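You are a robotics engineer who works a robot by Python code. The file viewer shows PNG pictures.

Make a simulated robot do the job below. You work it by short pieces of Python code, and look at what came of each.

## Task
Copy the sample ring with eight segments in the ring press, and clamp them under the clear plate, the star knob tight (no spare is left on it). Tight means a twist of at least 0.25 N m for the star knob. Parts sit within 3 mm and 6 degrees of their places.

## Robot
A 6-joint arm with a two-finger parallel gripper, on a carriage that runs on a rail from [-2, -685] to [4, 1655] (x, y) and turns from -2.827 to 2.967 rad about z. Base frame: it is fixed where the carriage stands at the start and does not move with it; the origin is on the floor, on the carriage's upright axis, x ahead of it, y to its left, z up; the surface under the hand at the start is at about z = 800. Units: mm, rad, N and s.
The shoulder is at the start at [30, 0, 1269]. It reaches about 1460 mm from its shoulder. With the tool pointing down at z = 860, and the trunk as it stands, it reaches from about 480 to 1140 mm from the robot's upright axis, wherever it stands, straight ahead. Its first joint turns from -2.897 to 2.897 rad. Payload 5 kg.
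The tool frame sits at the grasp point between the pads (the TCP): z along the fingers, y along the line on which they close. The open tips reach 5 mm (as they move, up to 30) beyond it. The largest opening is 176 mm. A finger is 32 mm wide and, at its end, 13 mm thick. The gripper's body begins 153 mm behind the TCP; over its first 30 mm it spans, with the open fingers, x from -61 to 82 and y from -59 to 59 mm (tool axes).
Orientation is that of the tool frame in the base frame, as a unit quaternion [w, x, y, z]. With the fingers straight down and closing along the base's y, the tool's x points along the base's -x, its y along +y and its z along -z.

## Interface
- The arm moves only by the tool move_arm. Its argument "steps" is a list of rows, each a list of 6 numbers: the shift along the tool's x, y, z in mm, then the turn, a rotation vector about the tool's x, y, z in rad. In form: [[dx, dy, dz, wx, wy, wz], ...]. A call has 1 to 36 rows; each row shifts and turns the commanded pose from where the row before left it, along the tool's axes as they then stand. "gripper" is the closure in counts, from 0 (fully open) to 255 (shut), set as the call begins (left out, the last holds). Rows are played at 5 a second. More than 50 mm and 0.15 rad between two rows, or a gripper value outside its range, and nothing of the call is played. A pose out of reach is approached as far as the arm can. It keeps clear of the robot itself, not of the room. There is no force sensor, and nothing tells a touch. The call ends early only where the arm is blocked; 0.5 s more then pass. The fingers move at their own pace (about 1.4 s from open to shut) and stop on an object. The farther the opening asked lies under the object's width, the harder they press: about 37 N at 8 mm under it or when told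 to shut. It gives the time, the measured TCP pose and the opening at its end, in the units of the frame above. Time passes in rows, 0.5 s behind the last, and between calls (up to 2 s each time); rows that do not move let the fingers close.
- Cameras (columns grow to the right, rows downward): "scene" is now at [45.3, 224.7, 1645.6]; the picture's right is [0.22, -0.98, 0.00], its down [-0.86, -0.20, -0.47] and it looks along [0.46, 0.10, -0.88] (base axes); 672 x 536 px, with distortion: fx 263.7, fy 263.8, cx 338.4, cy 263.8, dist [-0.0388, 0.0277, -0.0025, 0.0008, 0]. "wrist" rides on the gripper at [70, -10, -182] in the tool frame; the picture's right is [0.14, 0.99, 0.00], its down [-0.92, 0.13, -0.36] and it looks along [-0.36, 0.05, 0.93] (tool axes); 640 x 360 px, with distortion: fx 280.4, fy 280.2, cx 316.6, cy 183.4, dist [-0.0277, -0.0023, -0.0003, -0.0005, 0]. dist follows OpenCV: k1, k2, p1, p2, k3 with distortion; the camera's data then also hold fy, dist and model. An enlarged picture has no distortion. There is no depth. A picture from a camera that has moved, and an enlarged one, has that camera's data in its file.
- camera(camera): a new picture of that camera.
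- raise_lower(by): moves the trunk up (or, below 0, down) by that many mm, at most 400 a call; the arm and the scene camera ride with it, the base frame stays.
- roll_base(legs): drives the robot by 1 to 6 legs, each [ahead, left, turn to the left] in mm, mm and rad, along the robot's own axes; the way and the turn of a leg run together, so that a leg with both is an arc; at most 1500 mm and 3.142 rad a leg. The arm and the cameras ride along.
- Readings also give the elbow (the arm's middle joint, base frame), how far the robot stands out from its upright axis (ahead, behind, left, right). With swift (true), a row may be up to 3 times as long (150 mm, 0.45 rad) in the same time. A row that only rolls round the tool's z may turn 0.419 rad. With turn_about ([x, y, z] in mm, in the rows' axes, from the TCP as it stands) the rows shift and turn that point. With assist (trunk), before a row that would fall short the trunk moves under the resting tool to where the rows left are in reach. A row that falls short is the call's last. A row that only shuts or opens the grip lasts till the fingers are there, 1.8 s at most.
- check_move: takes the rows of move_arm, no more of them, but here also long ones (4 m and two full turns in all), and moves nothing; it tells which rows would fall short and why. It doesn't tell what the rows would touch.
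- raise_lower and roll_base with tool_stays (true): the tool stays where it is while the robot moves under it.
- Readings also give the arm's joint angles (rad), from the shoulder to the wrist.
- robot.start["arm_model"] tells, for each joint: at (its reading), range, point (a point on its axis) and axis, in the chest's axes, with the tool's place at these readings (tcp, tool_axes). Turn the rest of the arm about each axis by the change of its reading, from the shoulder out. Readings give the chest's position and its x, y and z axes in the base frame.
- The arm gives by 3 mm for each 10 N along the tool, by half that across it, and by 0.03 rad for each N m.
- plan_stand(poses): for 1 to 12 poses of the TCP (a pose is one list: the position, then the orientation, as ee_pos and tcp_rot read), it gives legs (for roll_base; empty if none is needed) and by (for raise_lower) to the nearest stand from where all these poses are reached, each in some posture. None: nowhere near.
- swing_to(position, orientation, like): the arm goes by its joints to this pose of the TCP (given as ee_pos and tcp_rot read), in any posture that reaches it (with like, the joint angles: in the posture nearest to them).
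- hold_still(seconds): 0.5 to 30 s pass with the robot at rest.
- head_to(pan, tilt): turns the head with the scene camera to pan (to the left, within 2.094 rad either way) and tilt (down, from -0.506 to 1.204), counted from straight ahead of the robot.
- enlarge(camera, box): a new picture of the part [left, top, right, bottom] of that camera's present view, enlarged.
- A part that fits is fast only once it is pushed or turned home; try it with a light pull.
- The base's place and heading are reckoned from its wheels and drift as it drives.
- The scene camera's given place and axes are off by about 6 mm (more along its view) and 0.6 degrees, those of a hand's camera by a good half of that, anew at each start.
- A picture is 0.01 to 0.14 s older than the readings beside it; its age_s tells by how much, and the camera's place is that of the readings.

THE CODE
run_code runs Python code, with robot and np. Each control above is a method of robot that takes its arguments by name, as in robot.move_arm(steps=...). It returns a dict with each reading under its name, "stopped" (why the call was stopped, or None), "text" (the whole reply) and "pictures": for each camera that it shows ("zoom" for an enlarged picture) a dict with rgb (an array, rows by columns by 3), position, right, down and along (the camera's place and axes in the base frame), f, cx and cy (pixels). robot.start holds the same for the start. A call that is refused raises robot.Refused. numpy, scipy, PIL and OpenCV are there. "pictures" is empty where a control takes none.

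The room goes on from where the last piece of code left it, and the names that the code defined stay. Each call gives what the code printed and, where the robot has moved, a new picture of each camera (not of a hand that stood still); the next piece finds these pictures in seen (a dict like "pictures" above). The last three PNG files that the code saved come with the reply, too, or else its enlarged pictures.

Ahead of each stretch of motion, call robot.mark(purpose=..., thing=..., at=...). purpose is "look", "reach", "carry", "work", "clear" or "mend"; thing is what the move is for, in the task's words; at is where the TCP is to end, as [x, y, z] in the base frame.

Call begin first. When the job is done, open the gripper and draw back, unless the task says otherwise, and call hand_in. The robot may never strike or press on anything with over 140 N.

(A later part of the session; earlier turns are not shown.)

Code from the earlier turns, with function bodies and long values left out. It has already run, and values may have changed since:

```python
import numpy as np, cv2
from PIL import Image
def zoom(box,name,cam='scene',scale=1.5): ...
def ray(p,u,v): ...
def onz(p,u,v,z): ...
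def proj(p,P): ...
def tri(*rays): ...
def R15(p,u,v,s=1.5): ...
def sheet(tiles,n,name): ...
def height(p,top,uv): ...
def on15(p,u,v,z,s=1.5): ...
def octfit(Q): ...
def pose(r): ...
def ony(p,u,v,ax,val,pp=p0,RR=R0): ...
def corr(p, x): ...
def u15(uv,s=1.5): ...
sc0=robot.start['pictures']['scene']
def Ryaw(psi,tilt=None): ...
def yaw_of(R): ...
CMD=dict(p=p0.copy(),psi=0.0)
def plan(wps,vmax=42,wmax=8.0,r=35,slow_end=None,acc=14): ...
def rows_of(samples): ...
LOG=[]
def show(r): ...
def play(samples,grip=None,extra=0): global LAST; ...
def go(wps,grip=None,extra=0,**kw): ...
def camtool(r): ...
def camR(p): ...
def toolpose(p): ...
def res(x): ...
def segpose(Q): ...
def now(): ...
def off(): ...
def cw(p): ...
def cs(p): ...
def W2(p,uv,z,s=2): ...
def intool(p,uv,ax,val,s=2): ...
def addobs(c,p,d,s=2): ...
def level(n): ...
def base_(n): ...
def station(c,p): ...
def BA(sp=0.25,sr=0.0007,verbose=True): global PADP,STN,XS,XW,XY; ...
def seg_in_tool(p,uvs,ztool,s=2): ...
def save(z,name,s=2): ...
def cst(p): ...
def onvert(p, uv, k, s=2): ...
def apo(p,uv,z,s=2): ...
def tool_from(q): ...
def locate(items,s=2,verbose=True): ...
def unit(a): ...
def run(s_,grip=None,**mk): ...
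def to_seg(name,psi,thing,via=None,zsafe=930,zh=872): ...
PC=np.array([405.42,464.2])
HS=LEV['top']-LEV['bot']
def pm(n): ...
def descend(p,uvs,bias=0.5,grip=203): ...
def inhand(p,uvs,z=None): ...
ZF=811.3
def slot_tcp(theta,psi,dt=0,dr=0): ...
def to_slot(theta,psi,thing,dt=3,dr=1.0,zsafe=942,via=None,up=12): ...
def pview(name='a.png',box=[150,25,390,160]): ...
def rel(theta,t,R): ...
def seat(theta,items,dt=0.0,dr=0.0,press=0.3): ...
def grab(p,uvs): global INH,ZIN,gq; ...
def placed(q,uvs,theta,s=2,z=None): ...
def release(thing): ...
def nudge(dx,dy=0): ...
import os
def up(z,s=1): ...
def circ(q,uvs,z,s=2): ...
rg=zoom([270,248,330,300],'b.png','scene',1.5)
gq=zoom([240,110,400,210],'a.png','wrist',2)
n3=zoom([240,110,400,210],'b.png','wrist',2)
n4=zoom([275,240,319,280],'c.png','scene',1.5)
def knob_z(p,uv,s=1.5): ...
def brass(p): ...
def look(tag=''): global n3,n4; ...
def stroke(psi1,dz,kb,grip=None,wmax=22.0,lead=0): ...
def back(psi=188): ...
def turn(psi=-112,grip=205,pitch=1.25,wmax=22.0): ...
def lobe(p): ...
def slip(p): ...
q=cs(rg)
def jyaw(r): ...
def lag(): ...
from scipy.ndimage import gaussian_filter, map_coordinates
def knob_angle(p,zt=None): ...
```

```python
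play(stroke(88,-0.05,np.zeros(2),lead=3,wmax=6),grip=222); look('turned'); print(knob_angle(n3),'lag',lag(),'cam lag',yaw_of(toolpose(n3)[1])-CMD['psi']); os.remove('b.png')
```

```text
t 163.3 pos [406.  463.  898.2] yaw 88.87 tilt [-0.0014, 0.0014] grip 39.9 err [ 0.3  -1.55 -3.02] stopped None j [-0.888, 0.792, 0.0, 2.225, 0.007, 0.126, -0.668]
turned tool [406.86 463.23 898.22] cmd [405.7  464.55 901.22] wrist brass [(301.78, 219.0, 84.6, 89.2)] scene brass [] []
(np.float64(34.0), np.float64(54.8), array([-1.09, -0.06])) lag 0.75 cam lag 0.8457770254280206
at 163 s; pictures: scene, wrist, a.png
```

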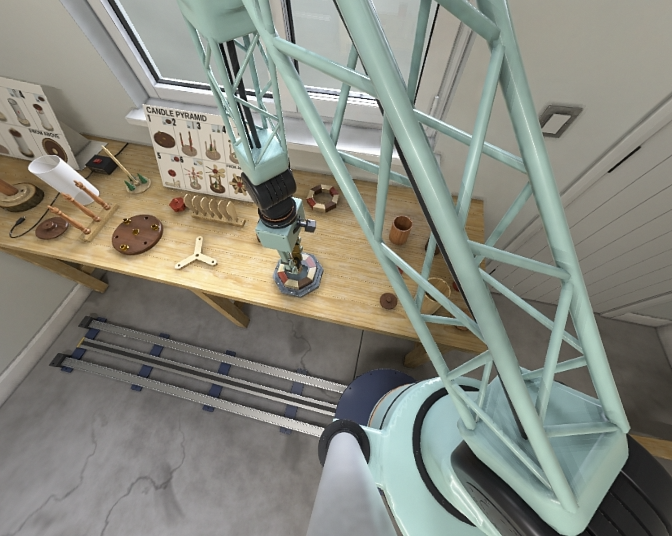

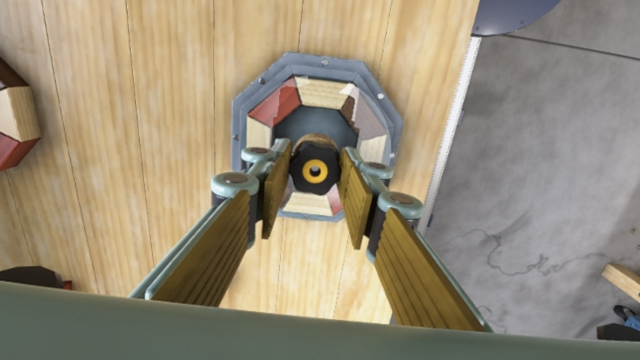

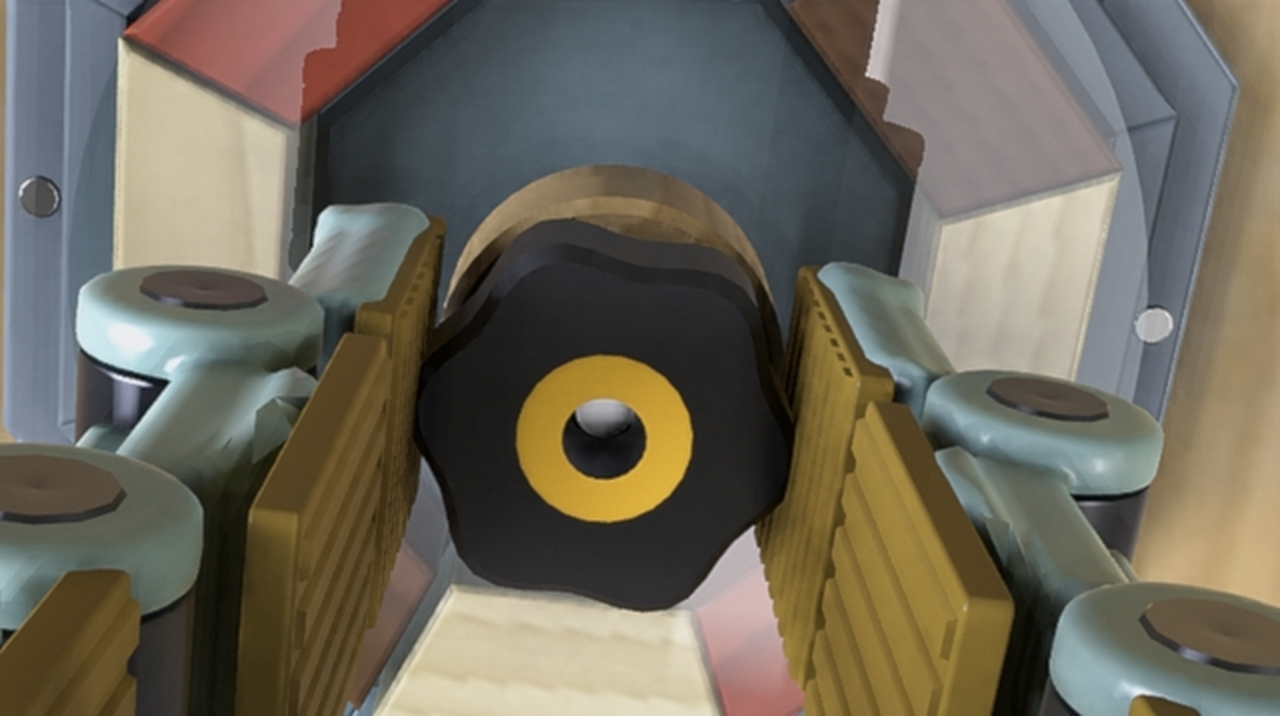

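```python
play(stroke(68,-0.05,np.zeros(2),wmax=6)); look('turned'); print(knob_angle(n3),'lag',lag(),'cam lag',yaw_of(toolpose(n3)[1])-CMD['psi']); os.remove('b.png')
```

```text
t 164.9 pos [405.9 463.  898.1] yaw 68.56 tilt [0.0, 0.0] grip 38.4 err [ 0.2  -1.55 -3.07] stopped None j [-0.888, 0.791, 0.0, 2.225, 0.003, 0.124, -0.312]
turned tool [405.43 462.72 898.21] cmd [405.7  464.55 901.17] wrist brass [(301.61, 218.74, 83.6, 88.0)] scene brass [] []
(np.float64(18.0), np.float64(50.6), array([-1.03, -0.1 ])) lag 0.58 cam lag 0.5752469815929544
at 165 s; pictures: scene, wrist, a.png
```

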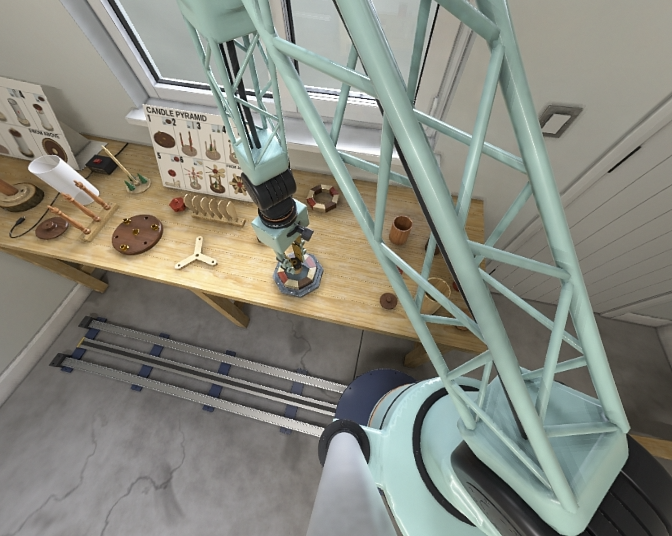

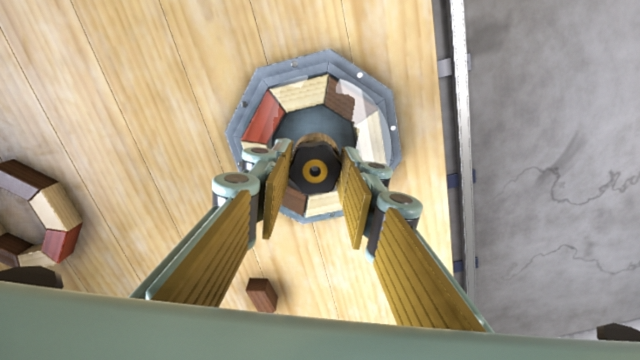

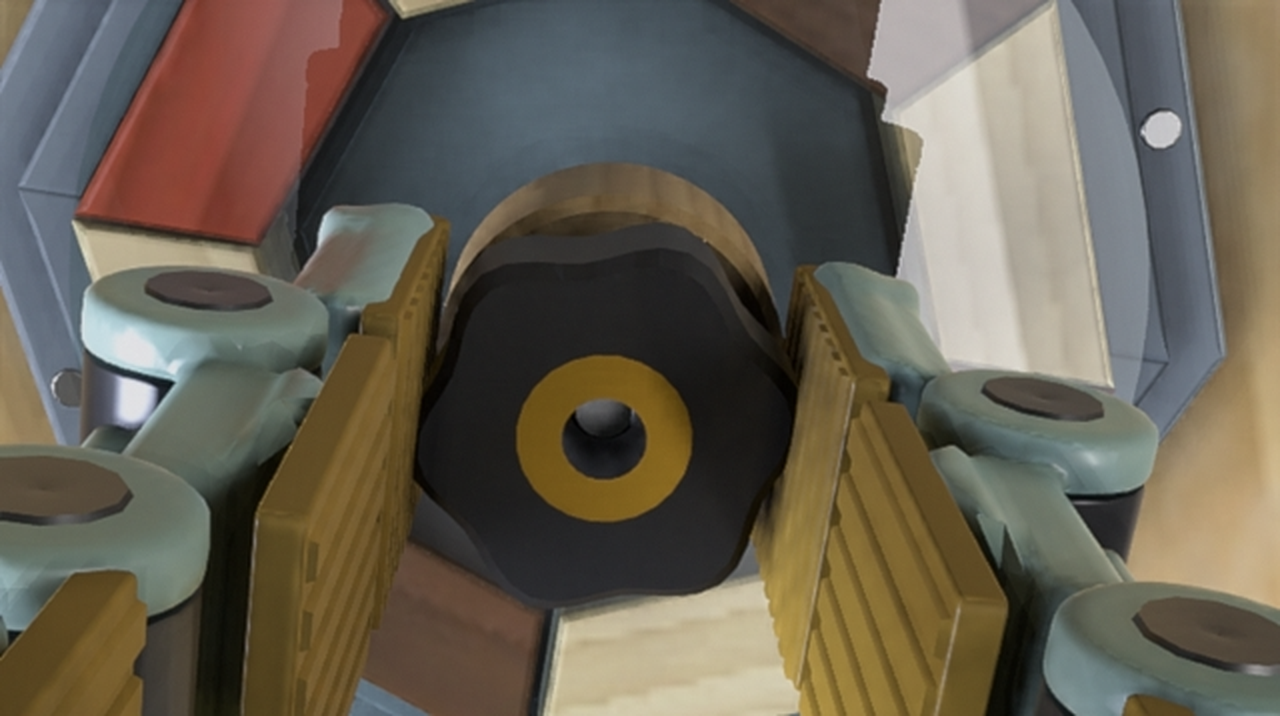

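```python
play(stroke(53,0,np.zeros(2),wmax=5)); look('turned'); print(knob_angle(n3),'lag',lag(),'cam lag',yaw_of(toolpose(n3)[1])-CMD['psi']); os.remove('b.png')
```

```text
t 166.1 pos [405.9 463.2 898.2] yaw 54.00 tilt [-0.0009, -0.0027] grip 38.4 err [ 0.2  -1.35 -2.97] stopped None j [-0.888, 0.791, 0.0, 2.225, 0.003, 0.126, -0.058]
turned tool [405.68 464.54 899.34] cmd [405.7  464.55 901.17] wrist brass [(301.61, 218.07, 82.5, 87.6)] scene brass [(301.87, 297.26, 64.8, 75.9)] [(np.float64(887.61), 0.01)]
(np.float64(19.0), np.float64(35.0), array([-0.89, -0.12])) lag 1.03 cam lag 0.9629141507337806
at 166 s; pictures: scene, wrist, a.png
```

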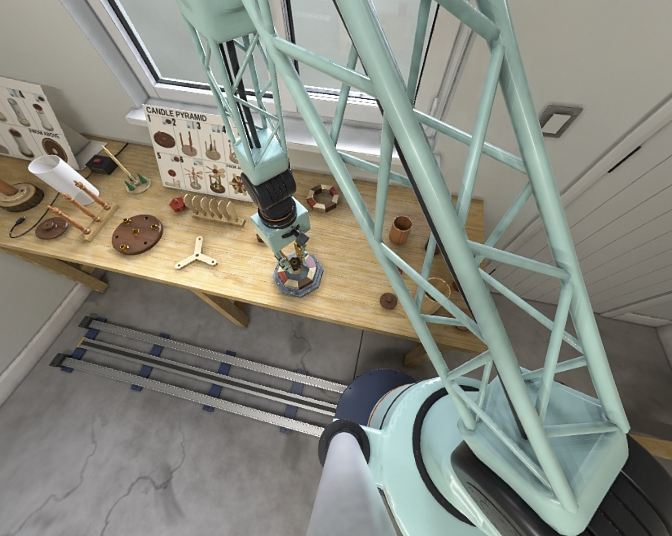

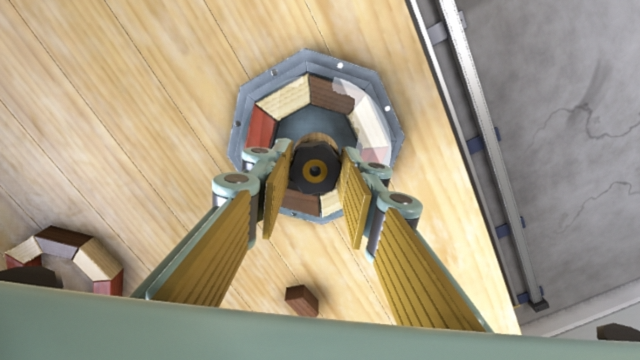

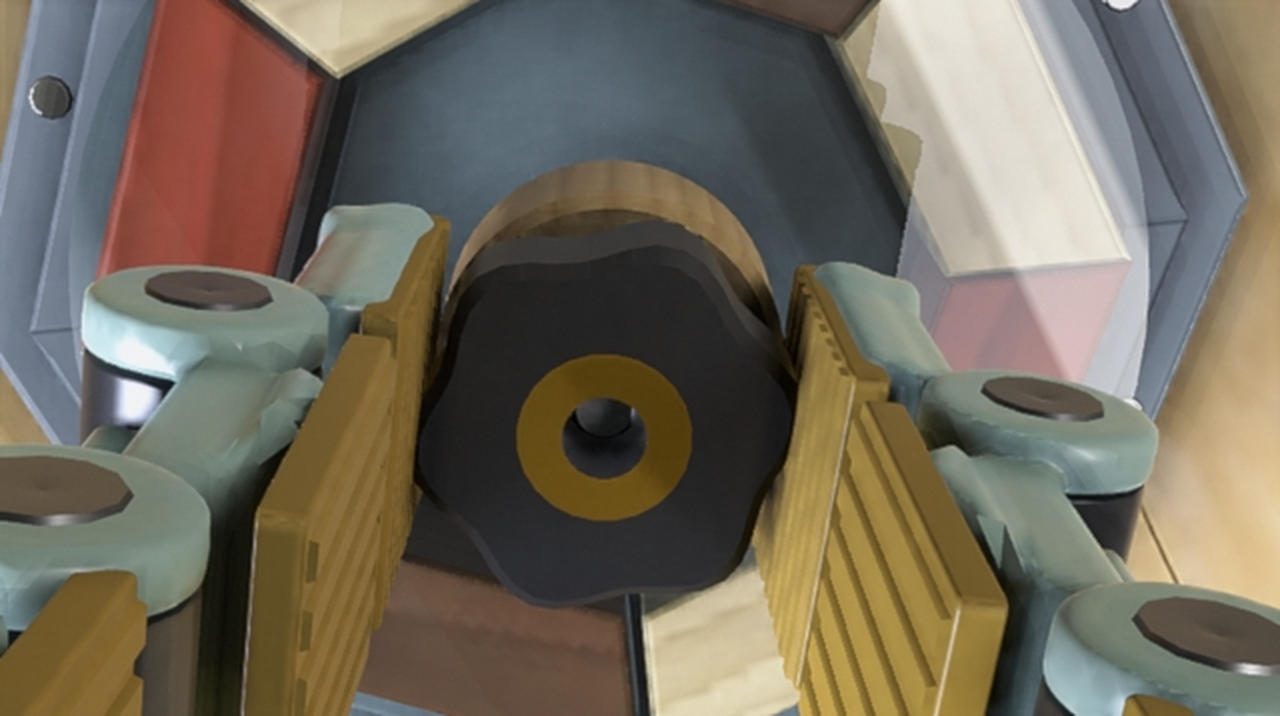

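```python
play(stroke(43,0,np.zeros(2),wmax=5)); look('turned'); print(knob_angle(n3),'lag',lag(),'cam lag',yaw_of(toolpose(n3)[1])-CMD['psi']); os.remove('b.png')
```

```text
t 167.0 pos [405.8 463.2 898.2] yaw 43.94 tilt [-0.0011, -0.0026] grip 38.4 err [ 0.1  -1.35 -2.97] stopped None j [-0.888, 0.792, 0.0, 2.225, 0.005, 0.126, 0.115]
turned tool [405.07 463.65 897.88] cmd [405.7  464.55 901.17] wrist brass [(301.56, 218.23, 82.0, 87.2)] scene brass [(301.7, 297.28, 64.5, 75.6)] [(np.float64(887.65), -0.01)]
(np.float64(8.5), np.float64(35.5), array([-0.93, -0.13])) lag 1.01 cam lag 1.0011865567610698
at 167 s; pictures: scene, wrist, a.png
```

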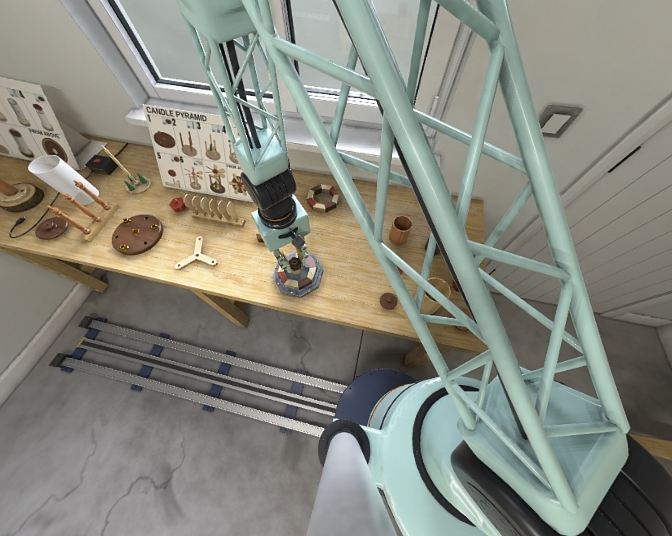

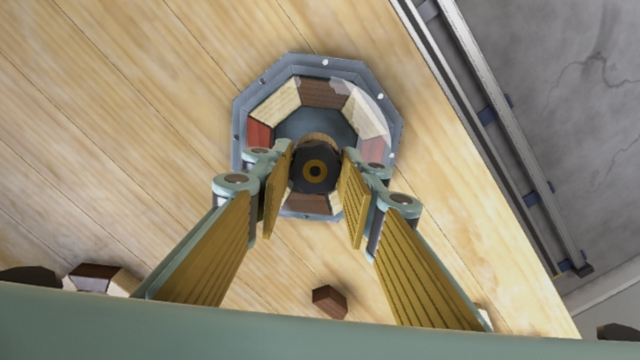

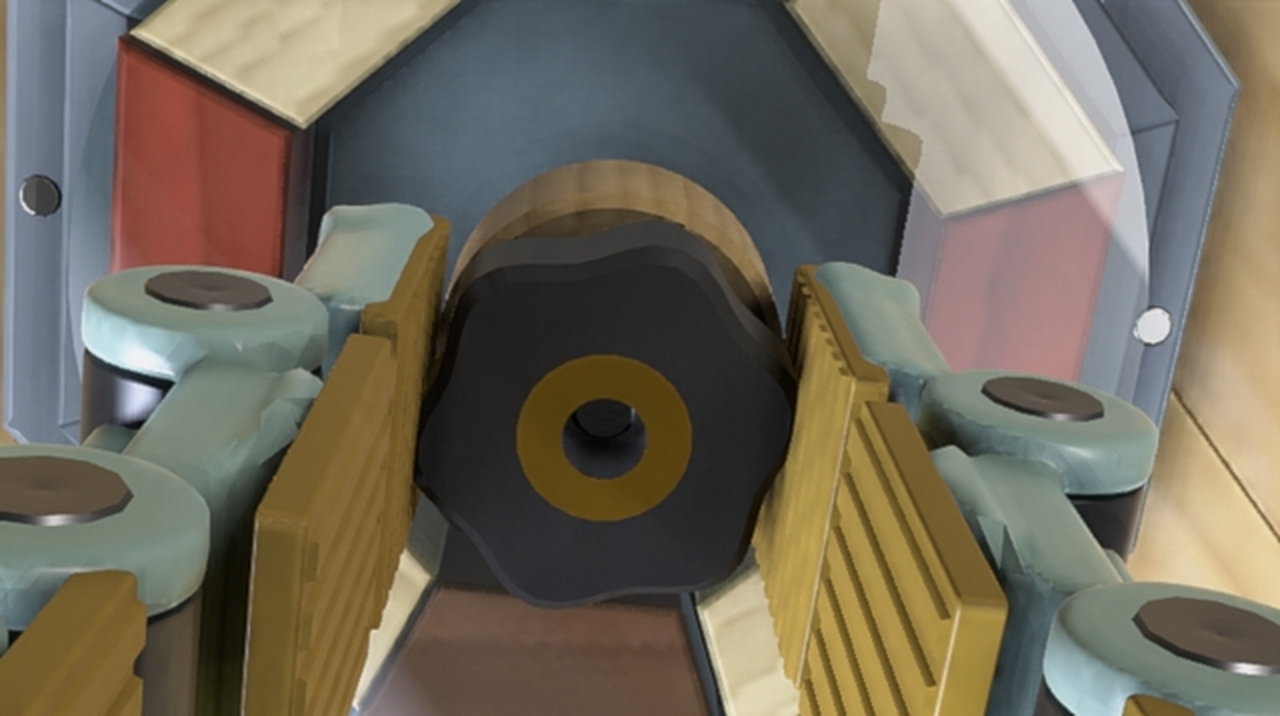

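```python
robot.mark(purpose='clear',thing='star knob',at=[575,290,950])
play([],grip=165,extra=1); print('lag after letting go',lag()); look('open'); save(n3,'c.png')
p=CMD['p'].copy()
s_=plan([(p[0],p[1],960,43),(575,290,950,43)],r=25)
run(s_)
e1=zoom([500,90,640,200],'a.png','wrist',2); e2=zoom([268,243,332,300],'b.png','scene',1.5)
```

```text
t 168.1 pos [406.2 462.7 900.3] yaw 43.07 tilt [-0.0011, -0.0026] grip 62.4 err [ 0.5  -1.85 -0.87] stopped None j [-0.888, 0.789, 0.0, 2.225, 0.005, 0.127, 0.133]
lag after letting go -0.03
open tool [405.61 463.26 899.89] cmd [405.7  464.55 901.17] wrist brass [(302.99, 217.55, 81.1, 85.8)] scene brass [(301.67, 297.17, 64.1, 74.8)] [(np.float64(887.67), -0.03)]
t 170.6 pos [575.3 289.9 947.2] yaw 42.92 tilt [-0.0052, 0.0023] grip 62.4 err [ 0.3 -0.1 -2.8] stopped None j [-0.485, 0.723, 0.0, 2.178, 0.017, 0.243, -0.281]
at 171 s; pictures: scene, wrist, c.png, a.png, b.png
```

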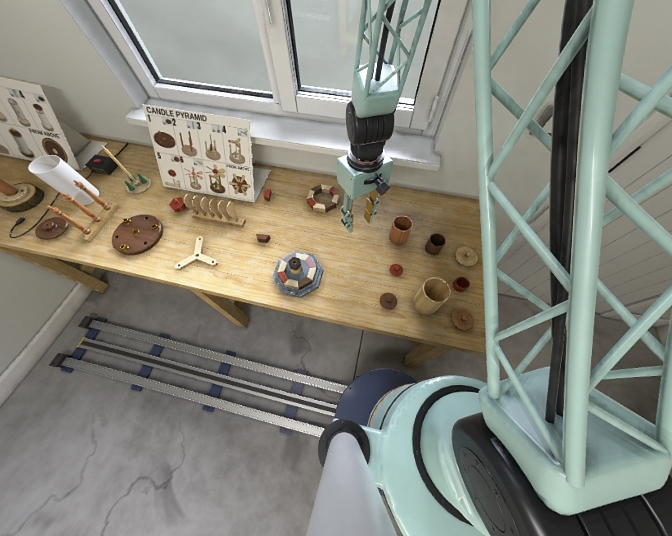

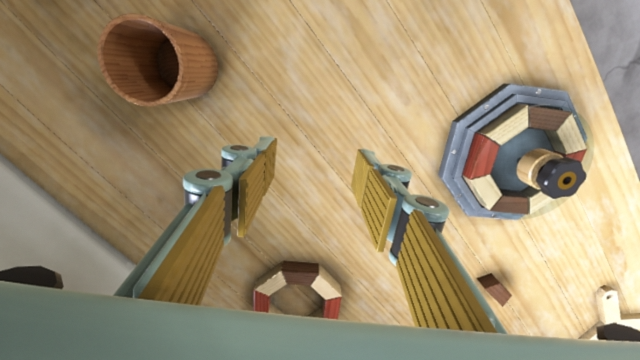

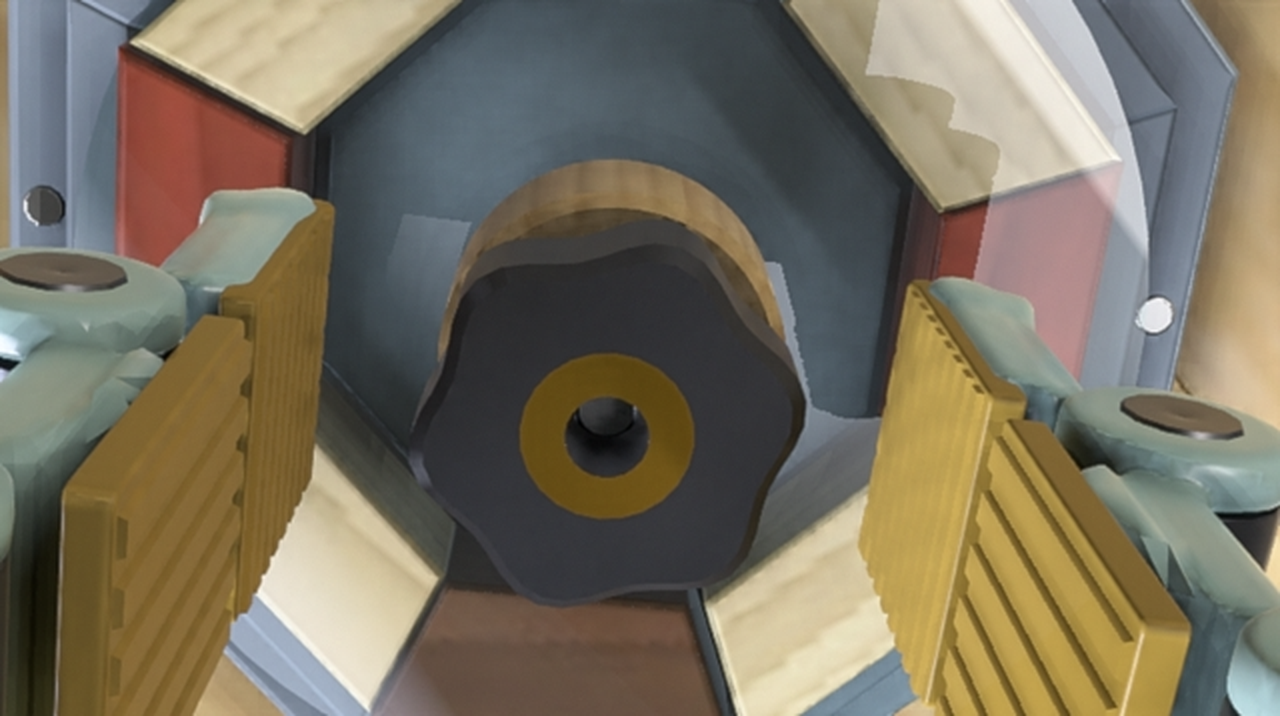

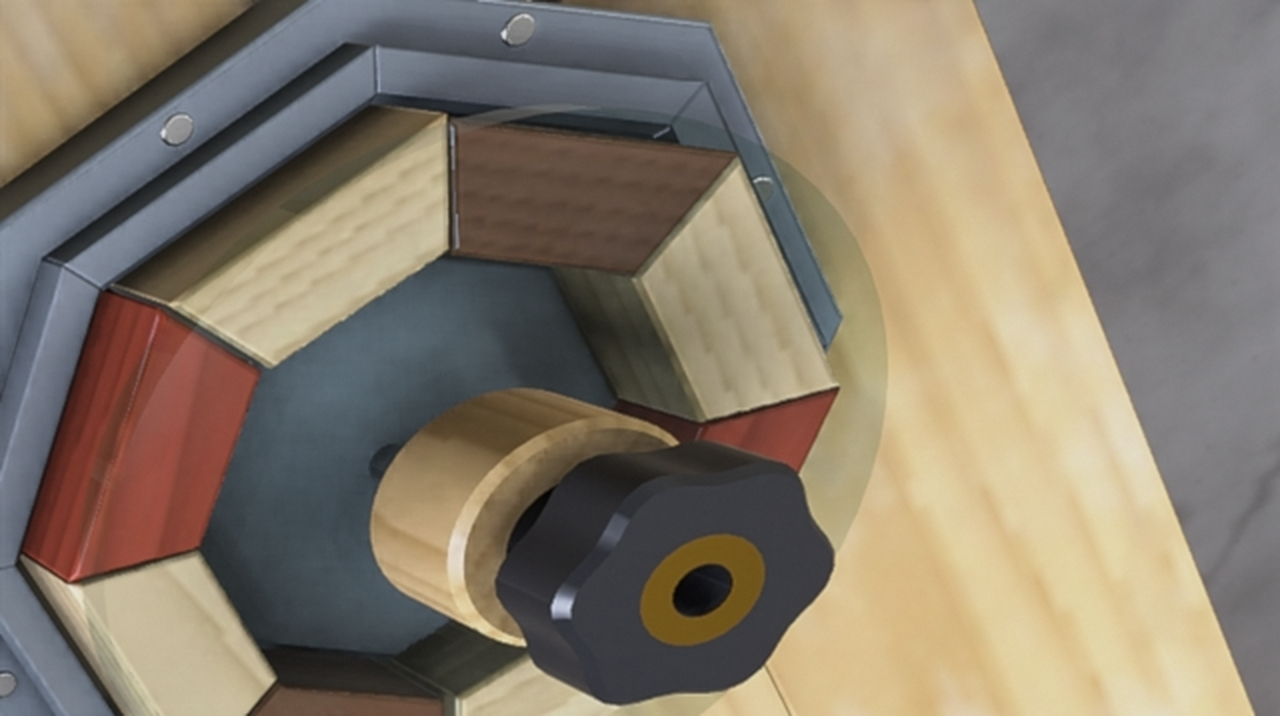

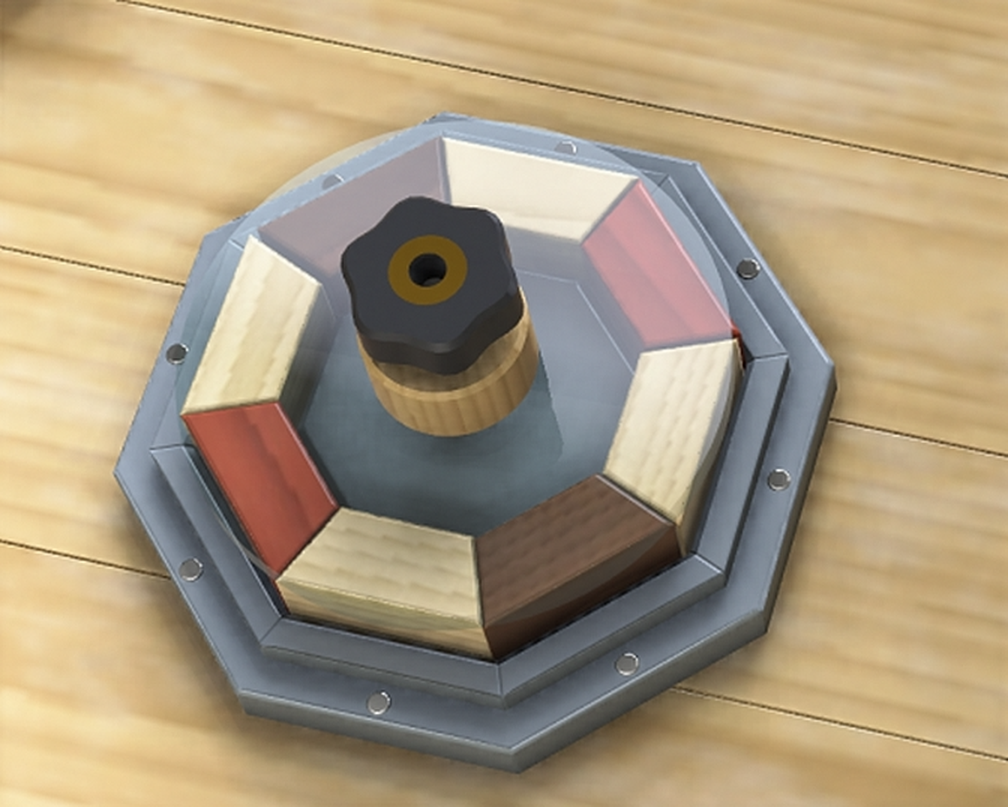

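```python
q=cs(e2)
for th,uvs in {0:[(441,137),(639,179),(450,203),(580,241)],315:[(642,181),(741,334),(583,243),(642,349)],270:[(738,339),(678,523),(643,353),(606,472)],225:[(676,526),(481,604),(602,475),(476,538)],180:[(479,604),(275,579),(473,537),(340,506)],135:[(274,578),(182,415),(337,504),(277,403)],90:[(182,412),(254,235),(277,398),(322,283)]}.items(): placed(q,uvs,th,1.5)
a=sc0['rgb'][120:345,0:490]; b=robot.camera(camera='scene')['pictures']['scene']['rgb'][120:345,0:490]
Image.fromarray(np.vstack([a,b])).resize((1225,1125),Image.LANCZOS).save('a.png')
```

```text
slot 0 radial 1.44 tangential -0.32 angle -2.06 [51.3  34.37 18.74  0.04]
slot 315 radial 0.55 tangential -0.50 angle -1.26 [49.89 33.21 21.45  0.31]
slot 270 radial -0.01 tangential -0.72 angle -0.60 [50.04 32.35 20.76 -0.13]
slot 225 radial -1.75 tangential -0.30 angle -6.26 [48.6  32.92 17.98 -2.75]
slot 180 radial -2.11 tangential -2.02 angle 3.40 [48.55 32.98 18.51  2.36]
slot 135 radial 0.26 tangential -1.37 angle -0.07 [49.81 31.42 20.86 -0.01]
slot 90 radial 0.43 tangential -0.49 angle -1.28 [49.74 32.13 20.72 -0.28]
at 171 s; pictures: a.png
```

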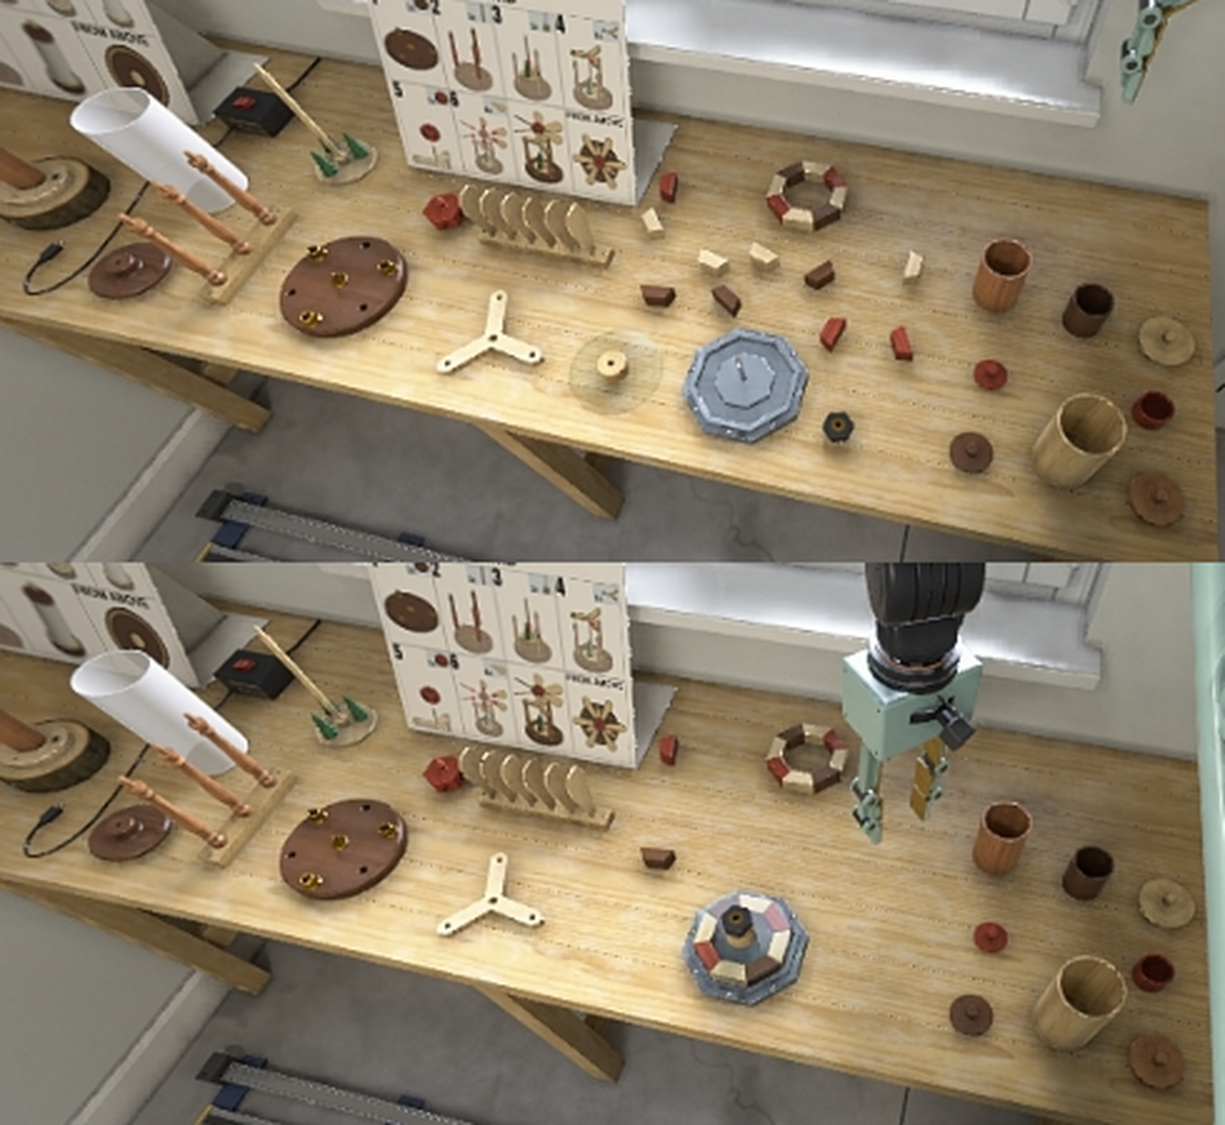

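```python
def overlay(p,q,name,s):
    im=up(p,s).copy()
    for th in range(0,360,45):
        n,t_=unit(th),unit(th+90); P_=[PC+r*n+w*t_ for r,w in ((61.85,25.3),(61.85,-25.3),(40.35,-16.3),(40.35,16.3))]
        uv=(proj(q,np.c_[P_,np.full(4,ZF+HS+0.3)])+0.5)*s-0.5
        cv2.polylines(im,[np.round(uv*8).astype(np.int32)],True,(0,255,0),1,cv2.LINE_AA,3)
    Image.fromarray(im).save(name)
e3=zoom([274,250,324,292],None); overlay(e3,cs(e3),'a.png',2)
e4=zoom([430,85,620,225],None,'wrist'); overlay(e4,cw(e4),'b.png',2.2)
```

```text
at 171 s; pictures: a.png, b.png
```

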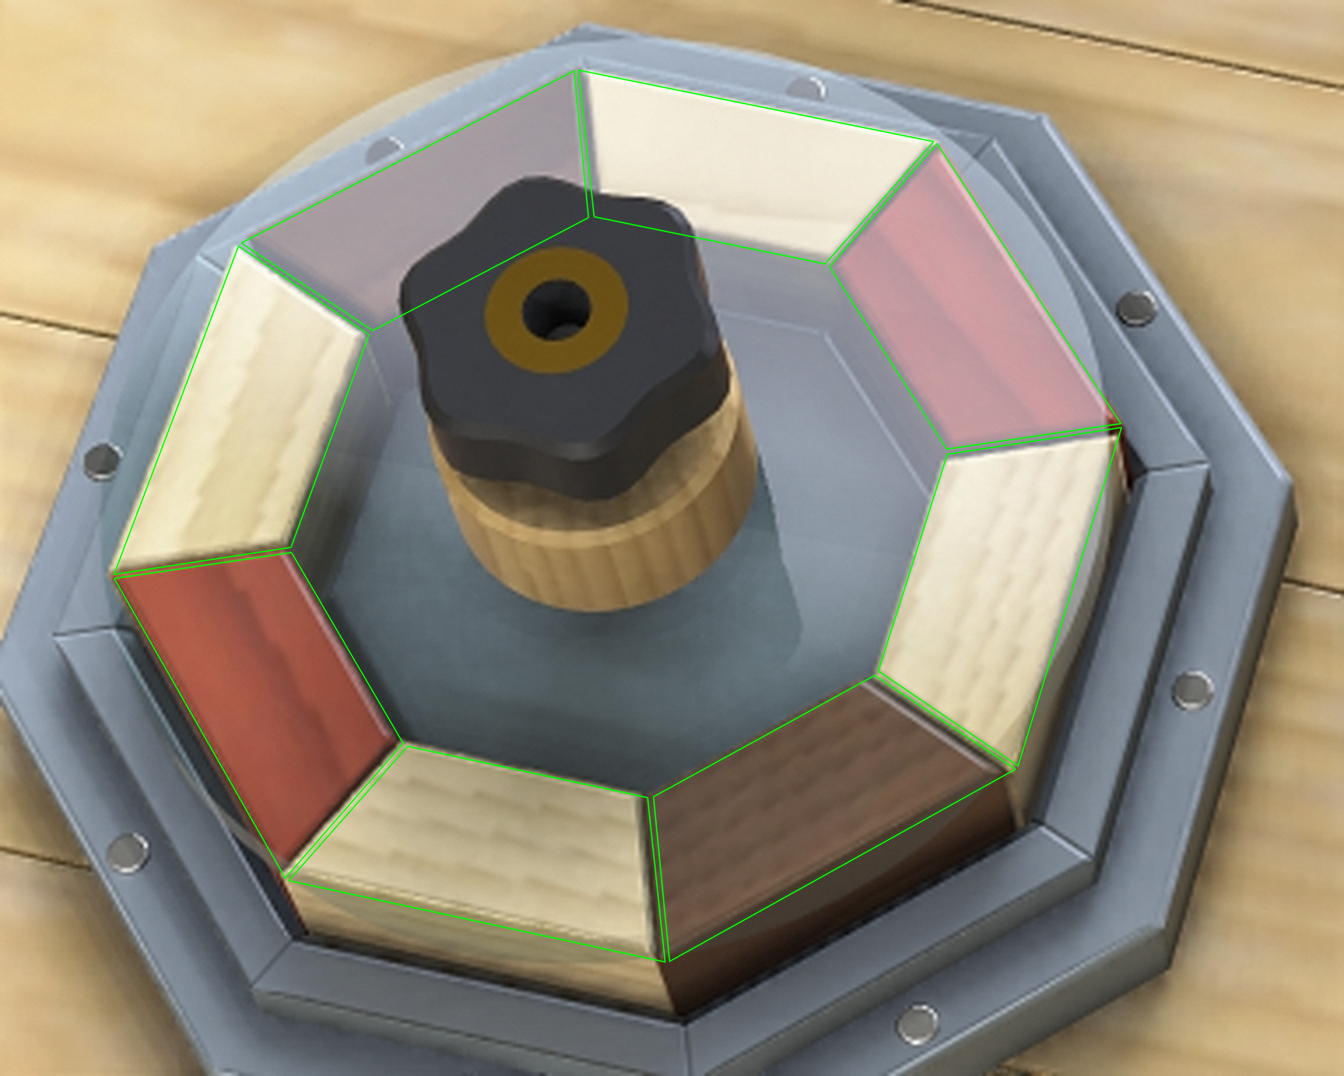

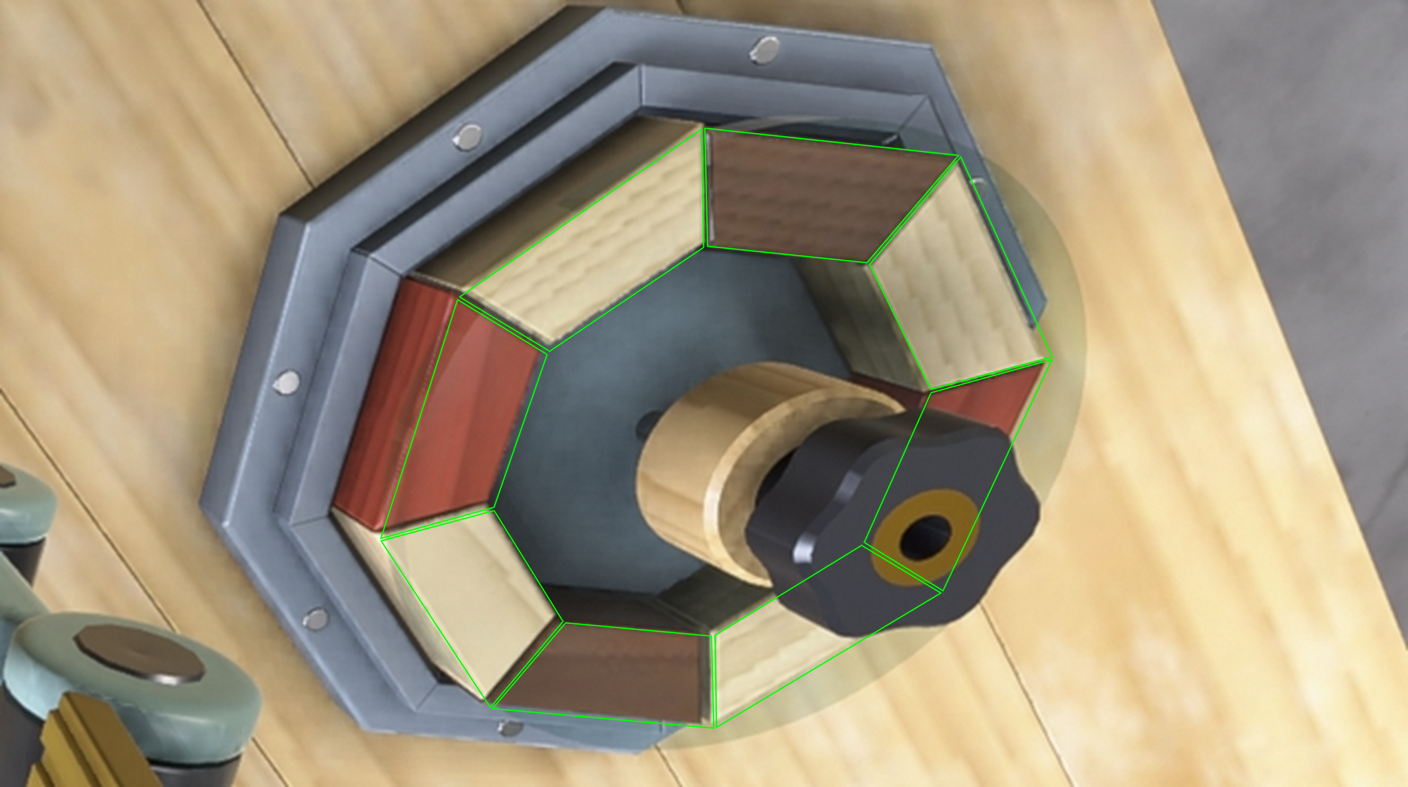

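Request:
hand_in()

```text
Handed in.
```

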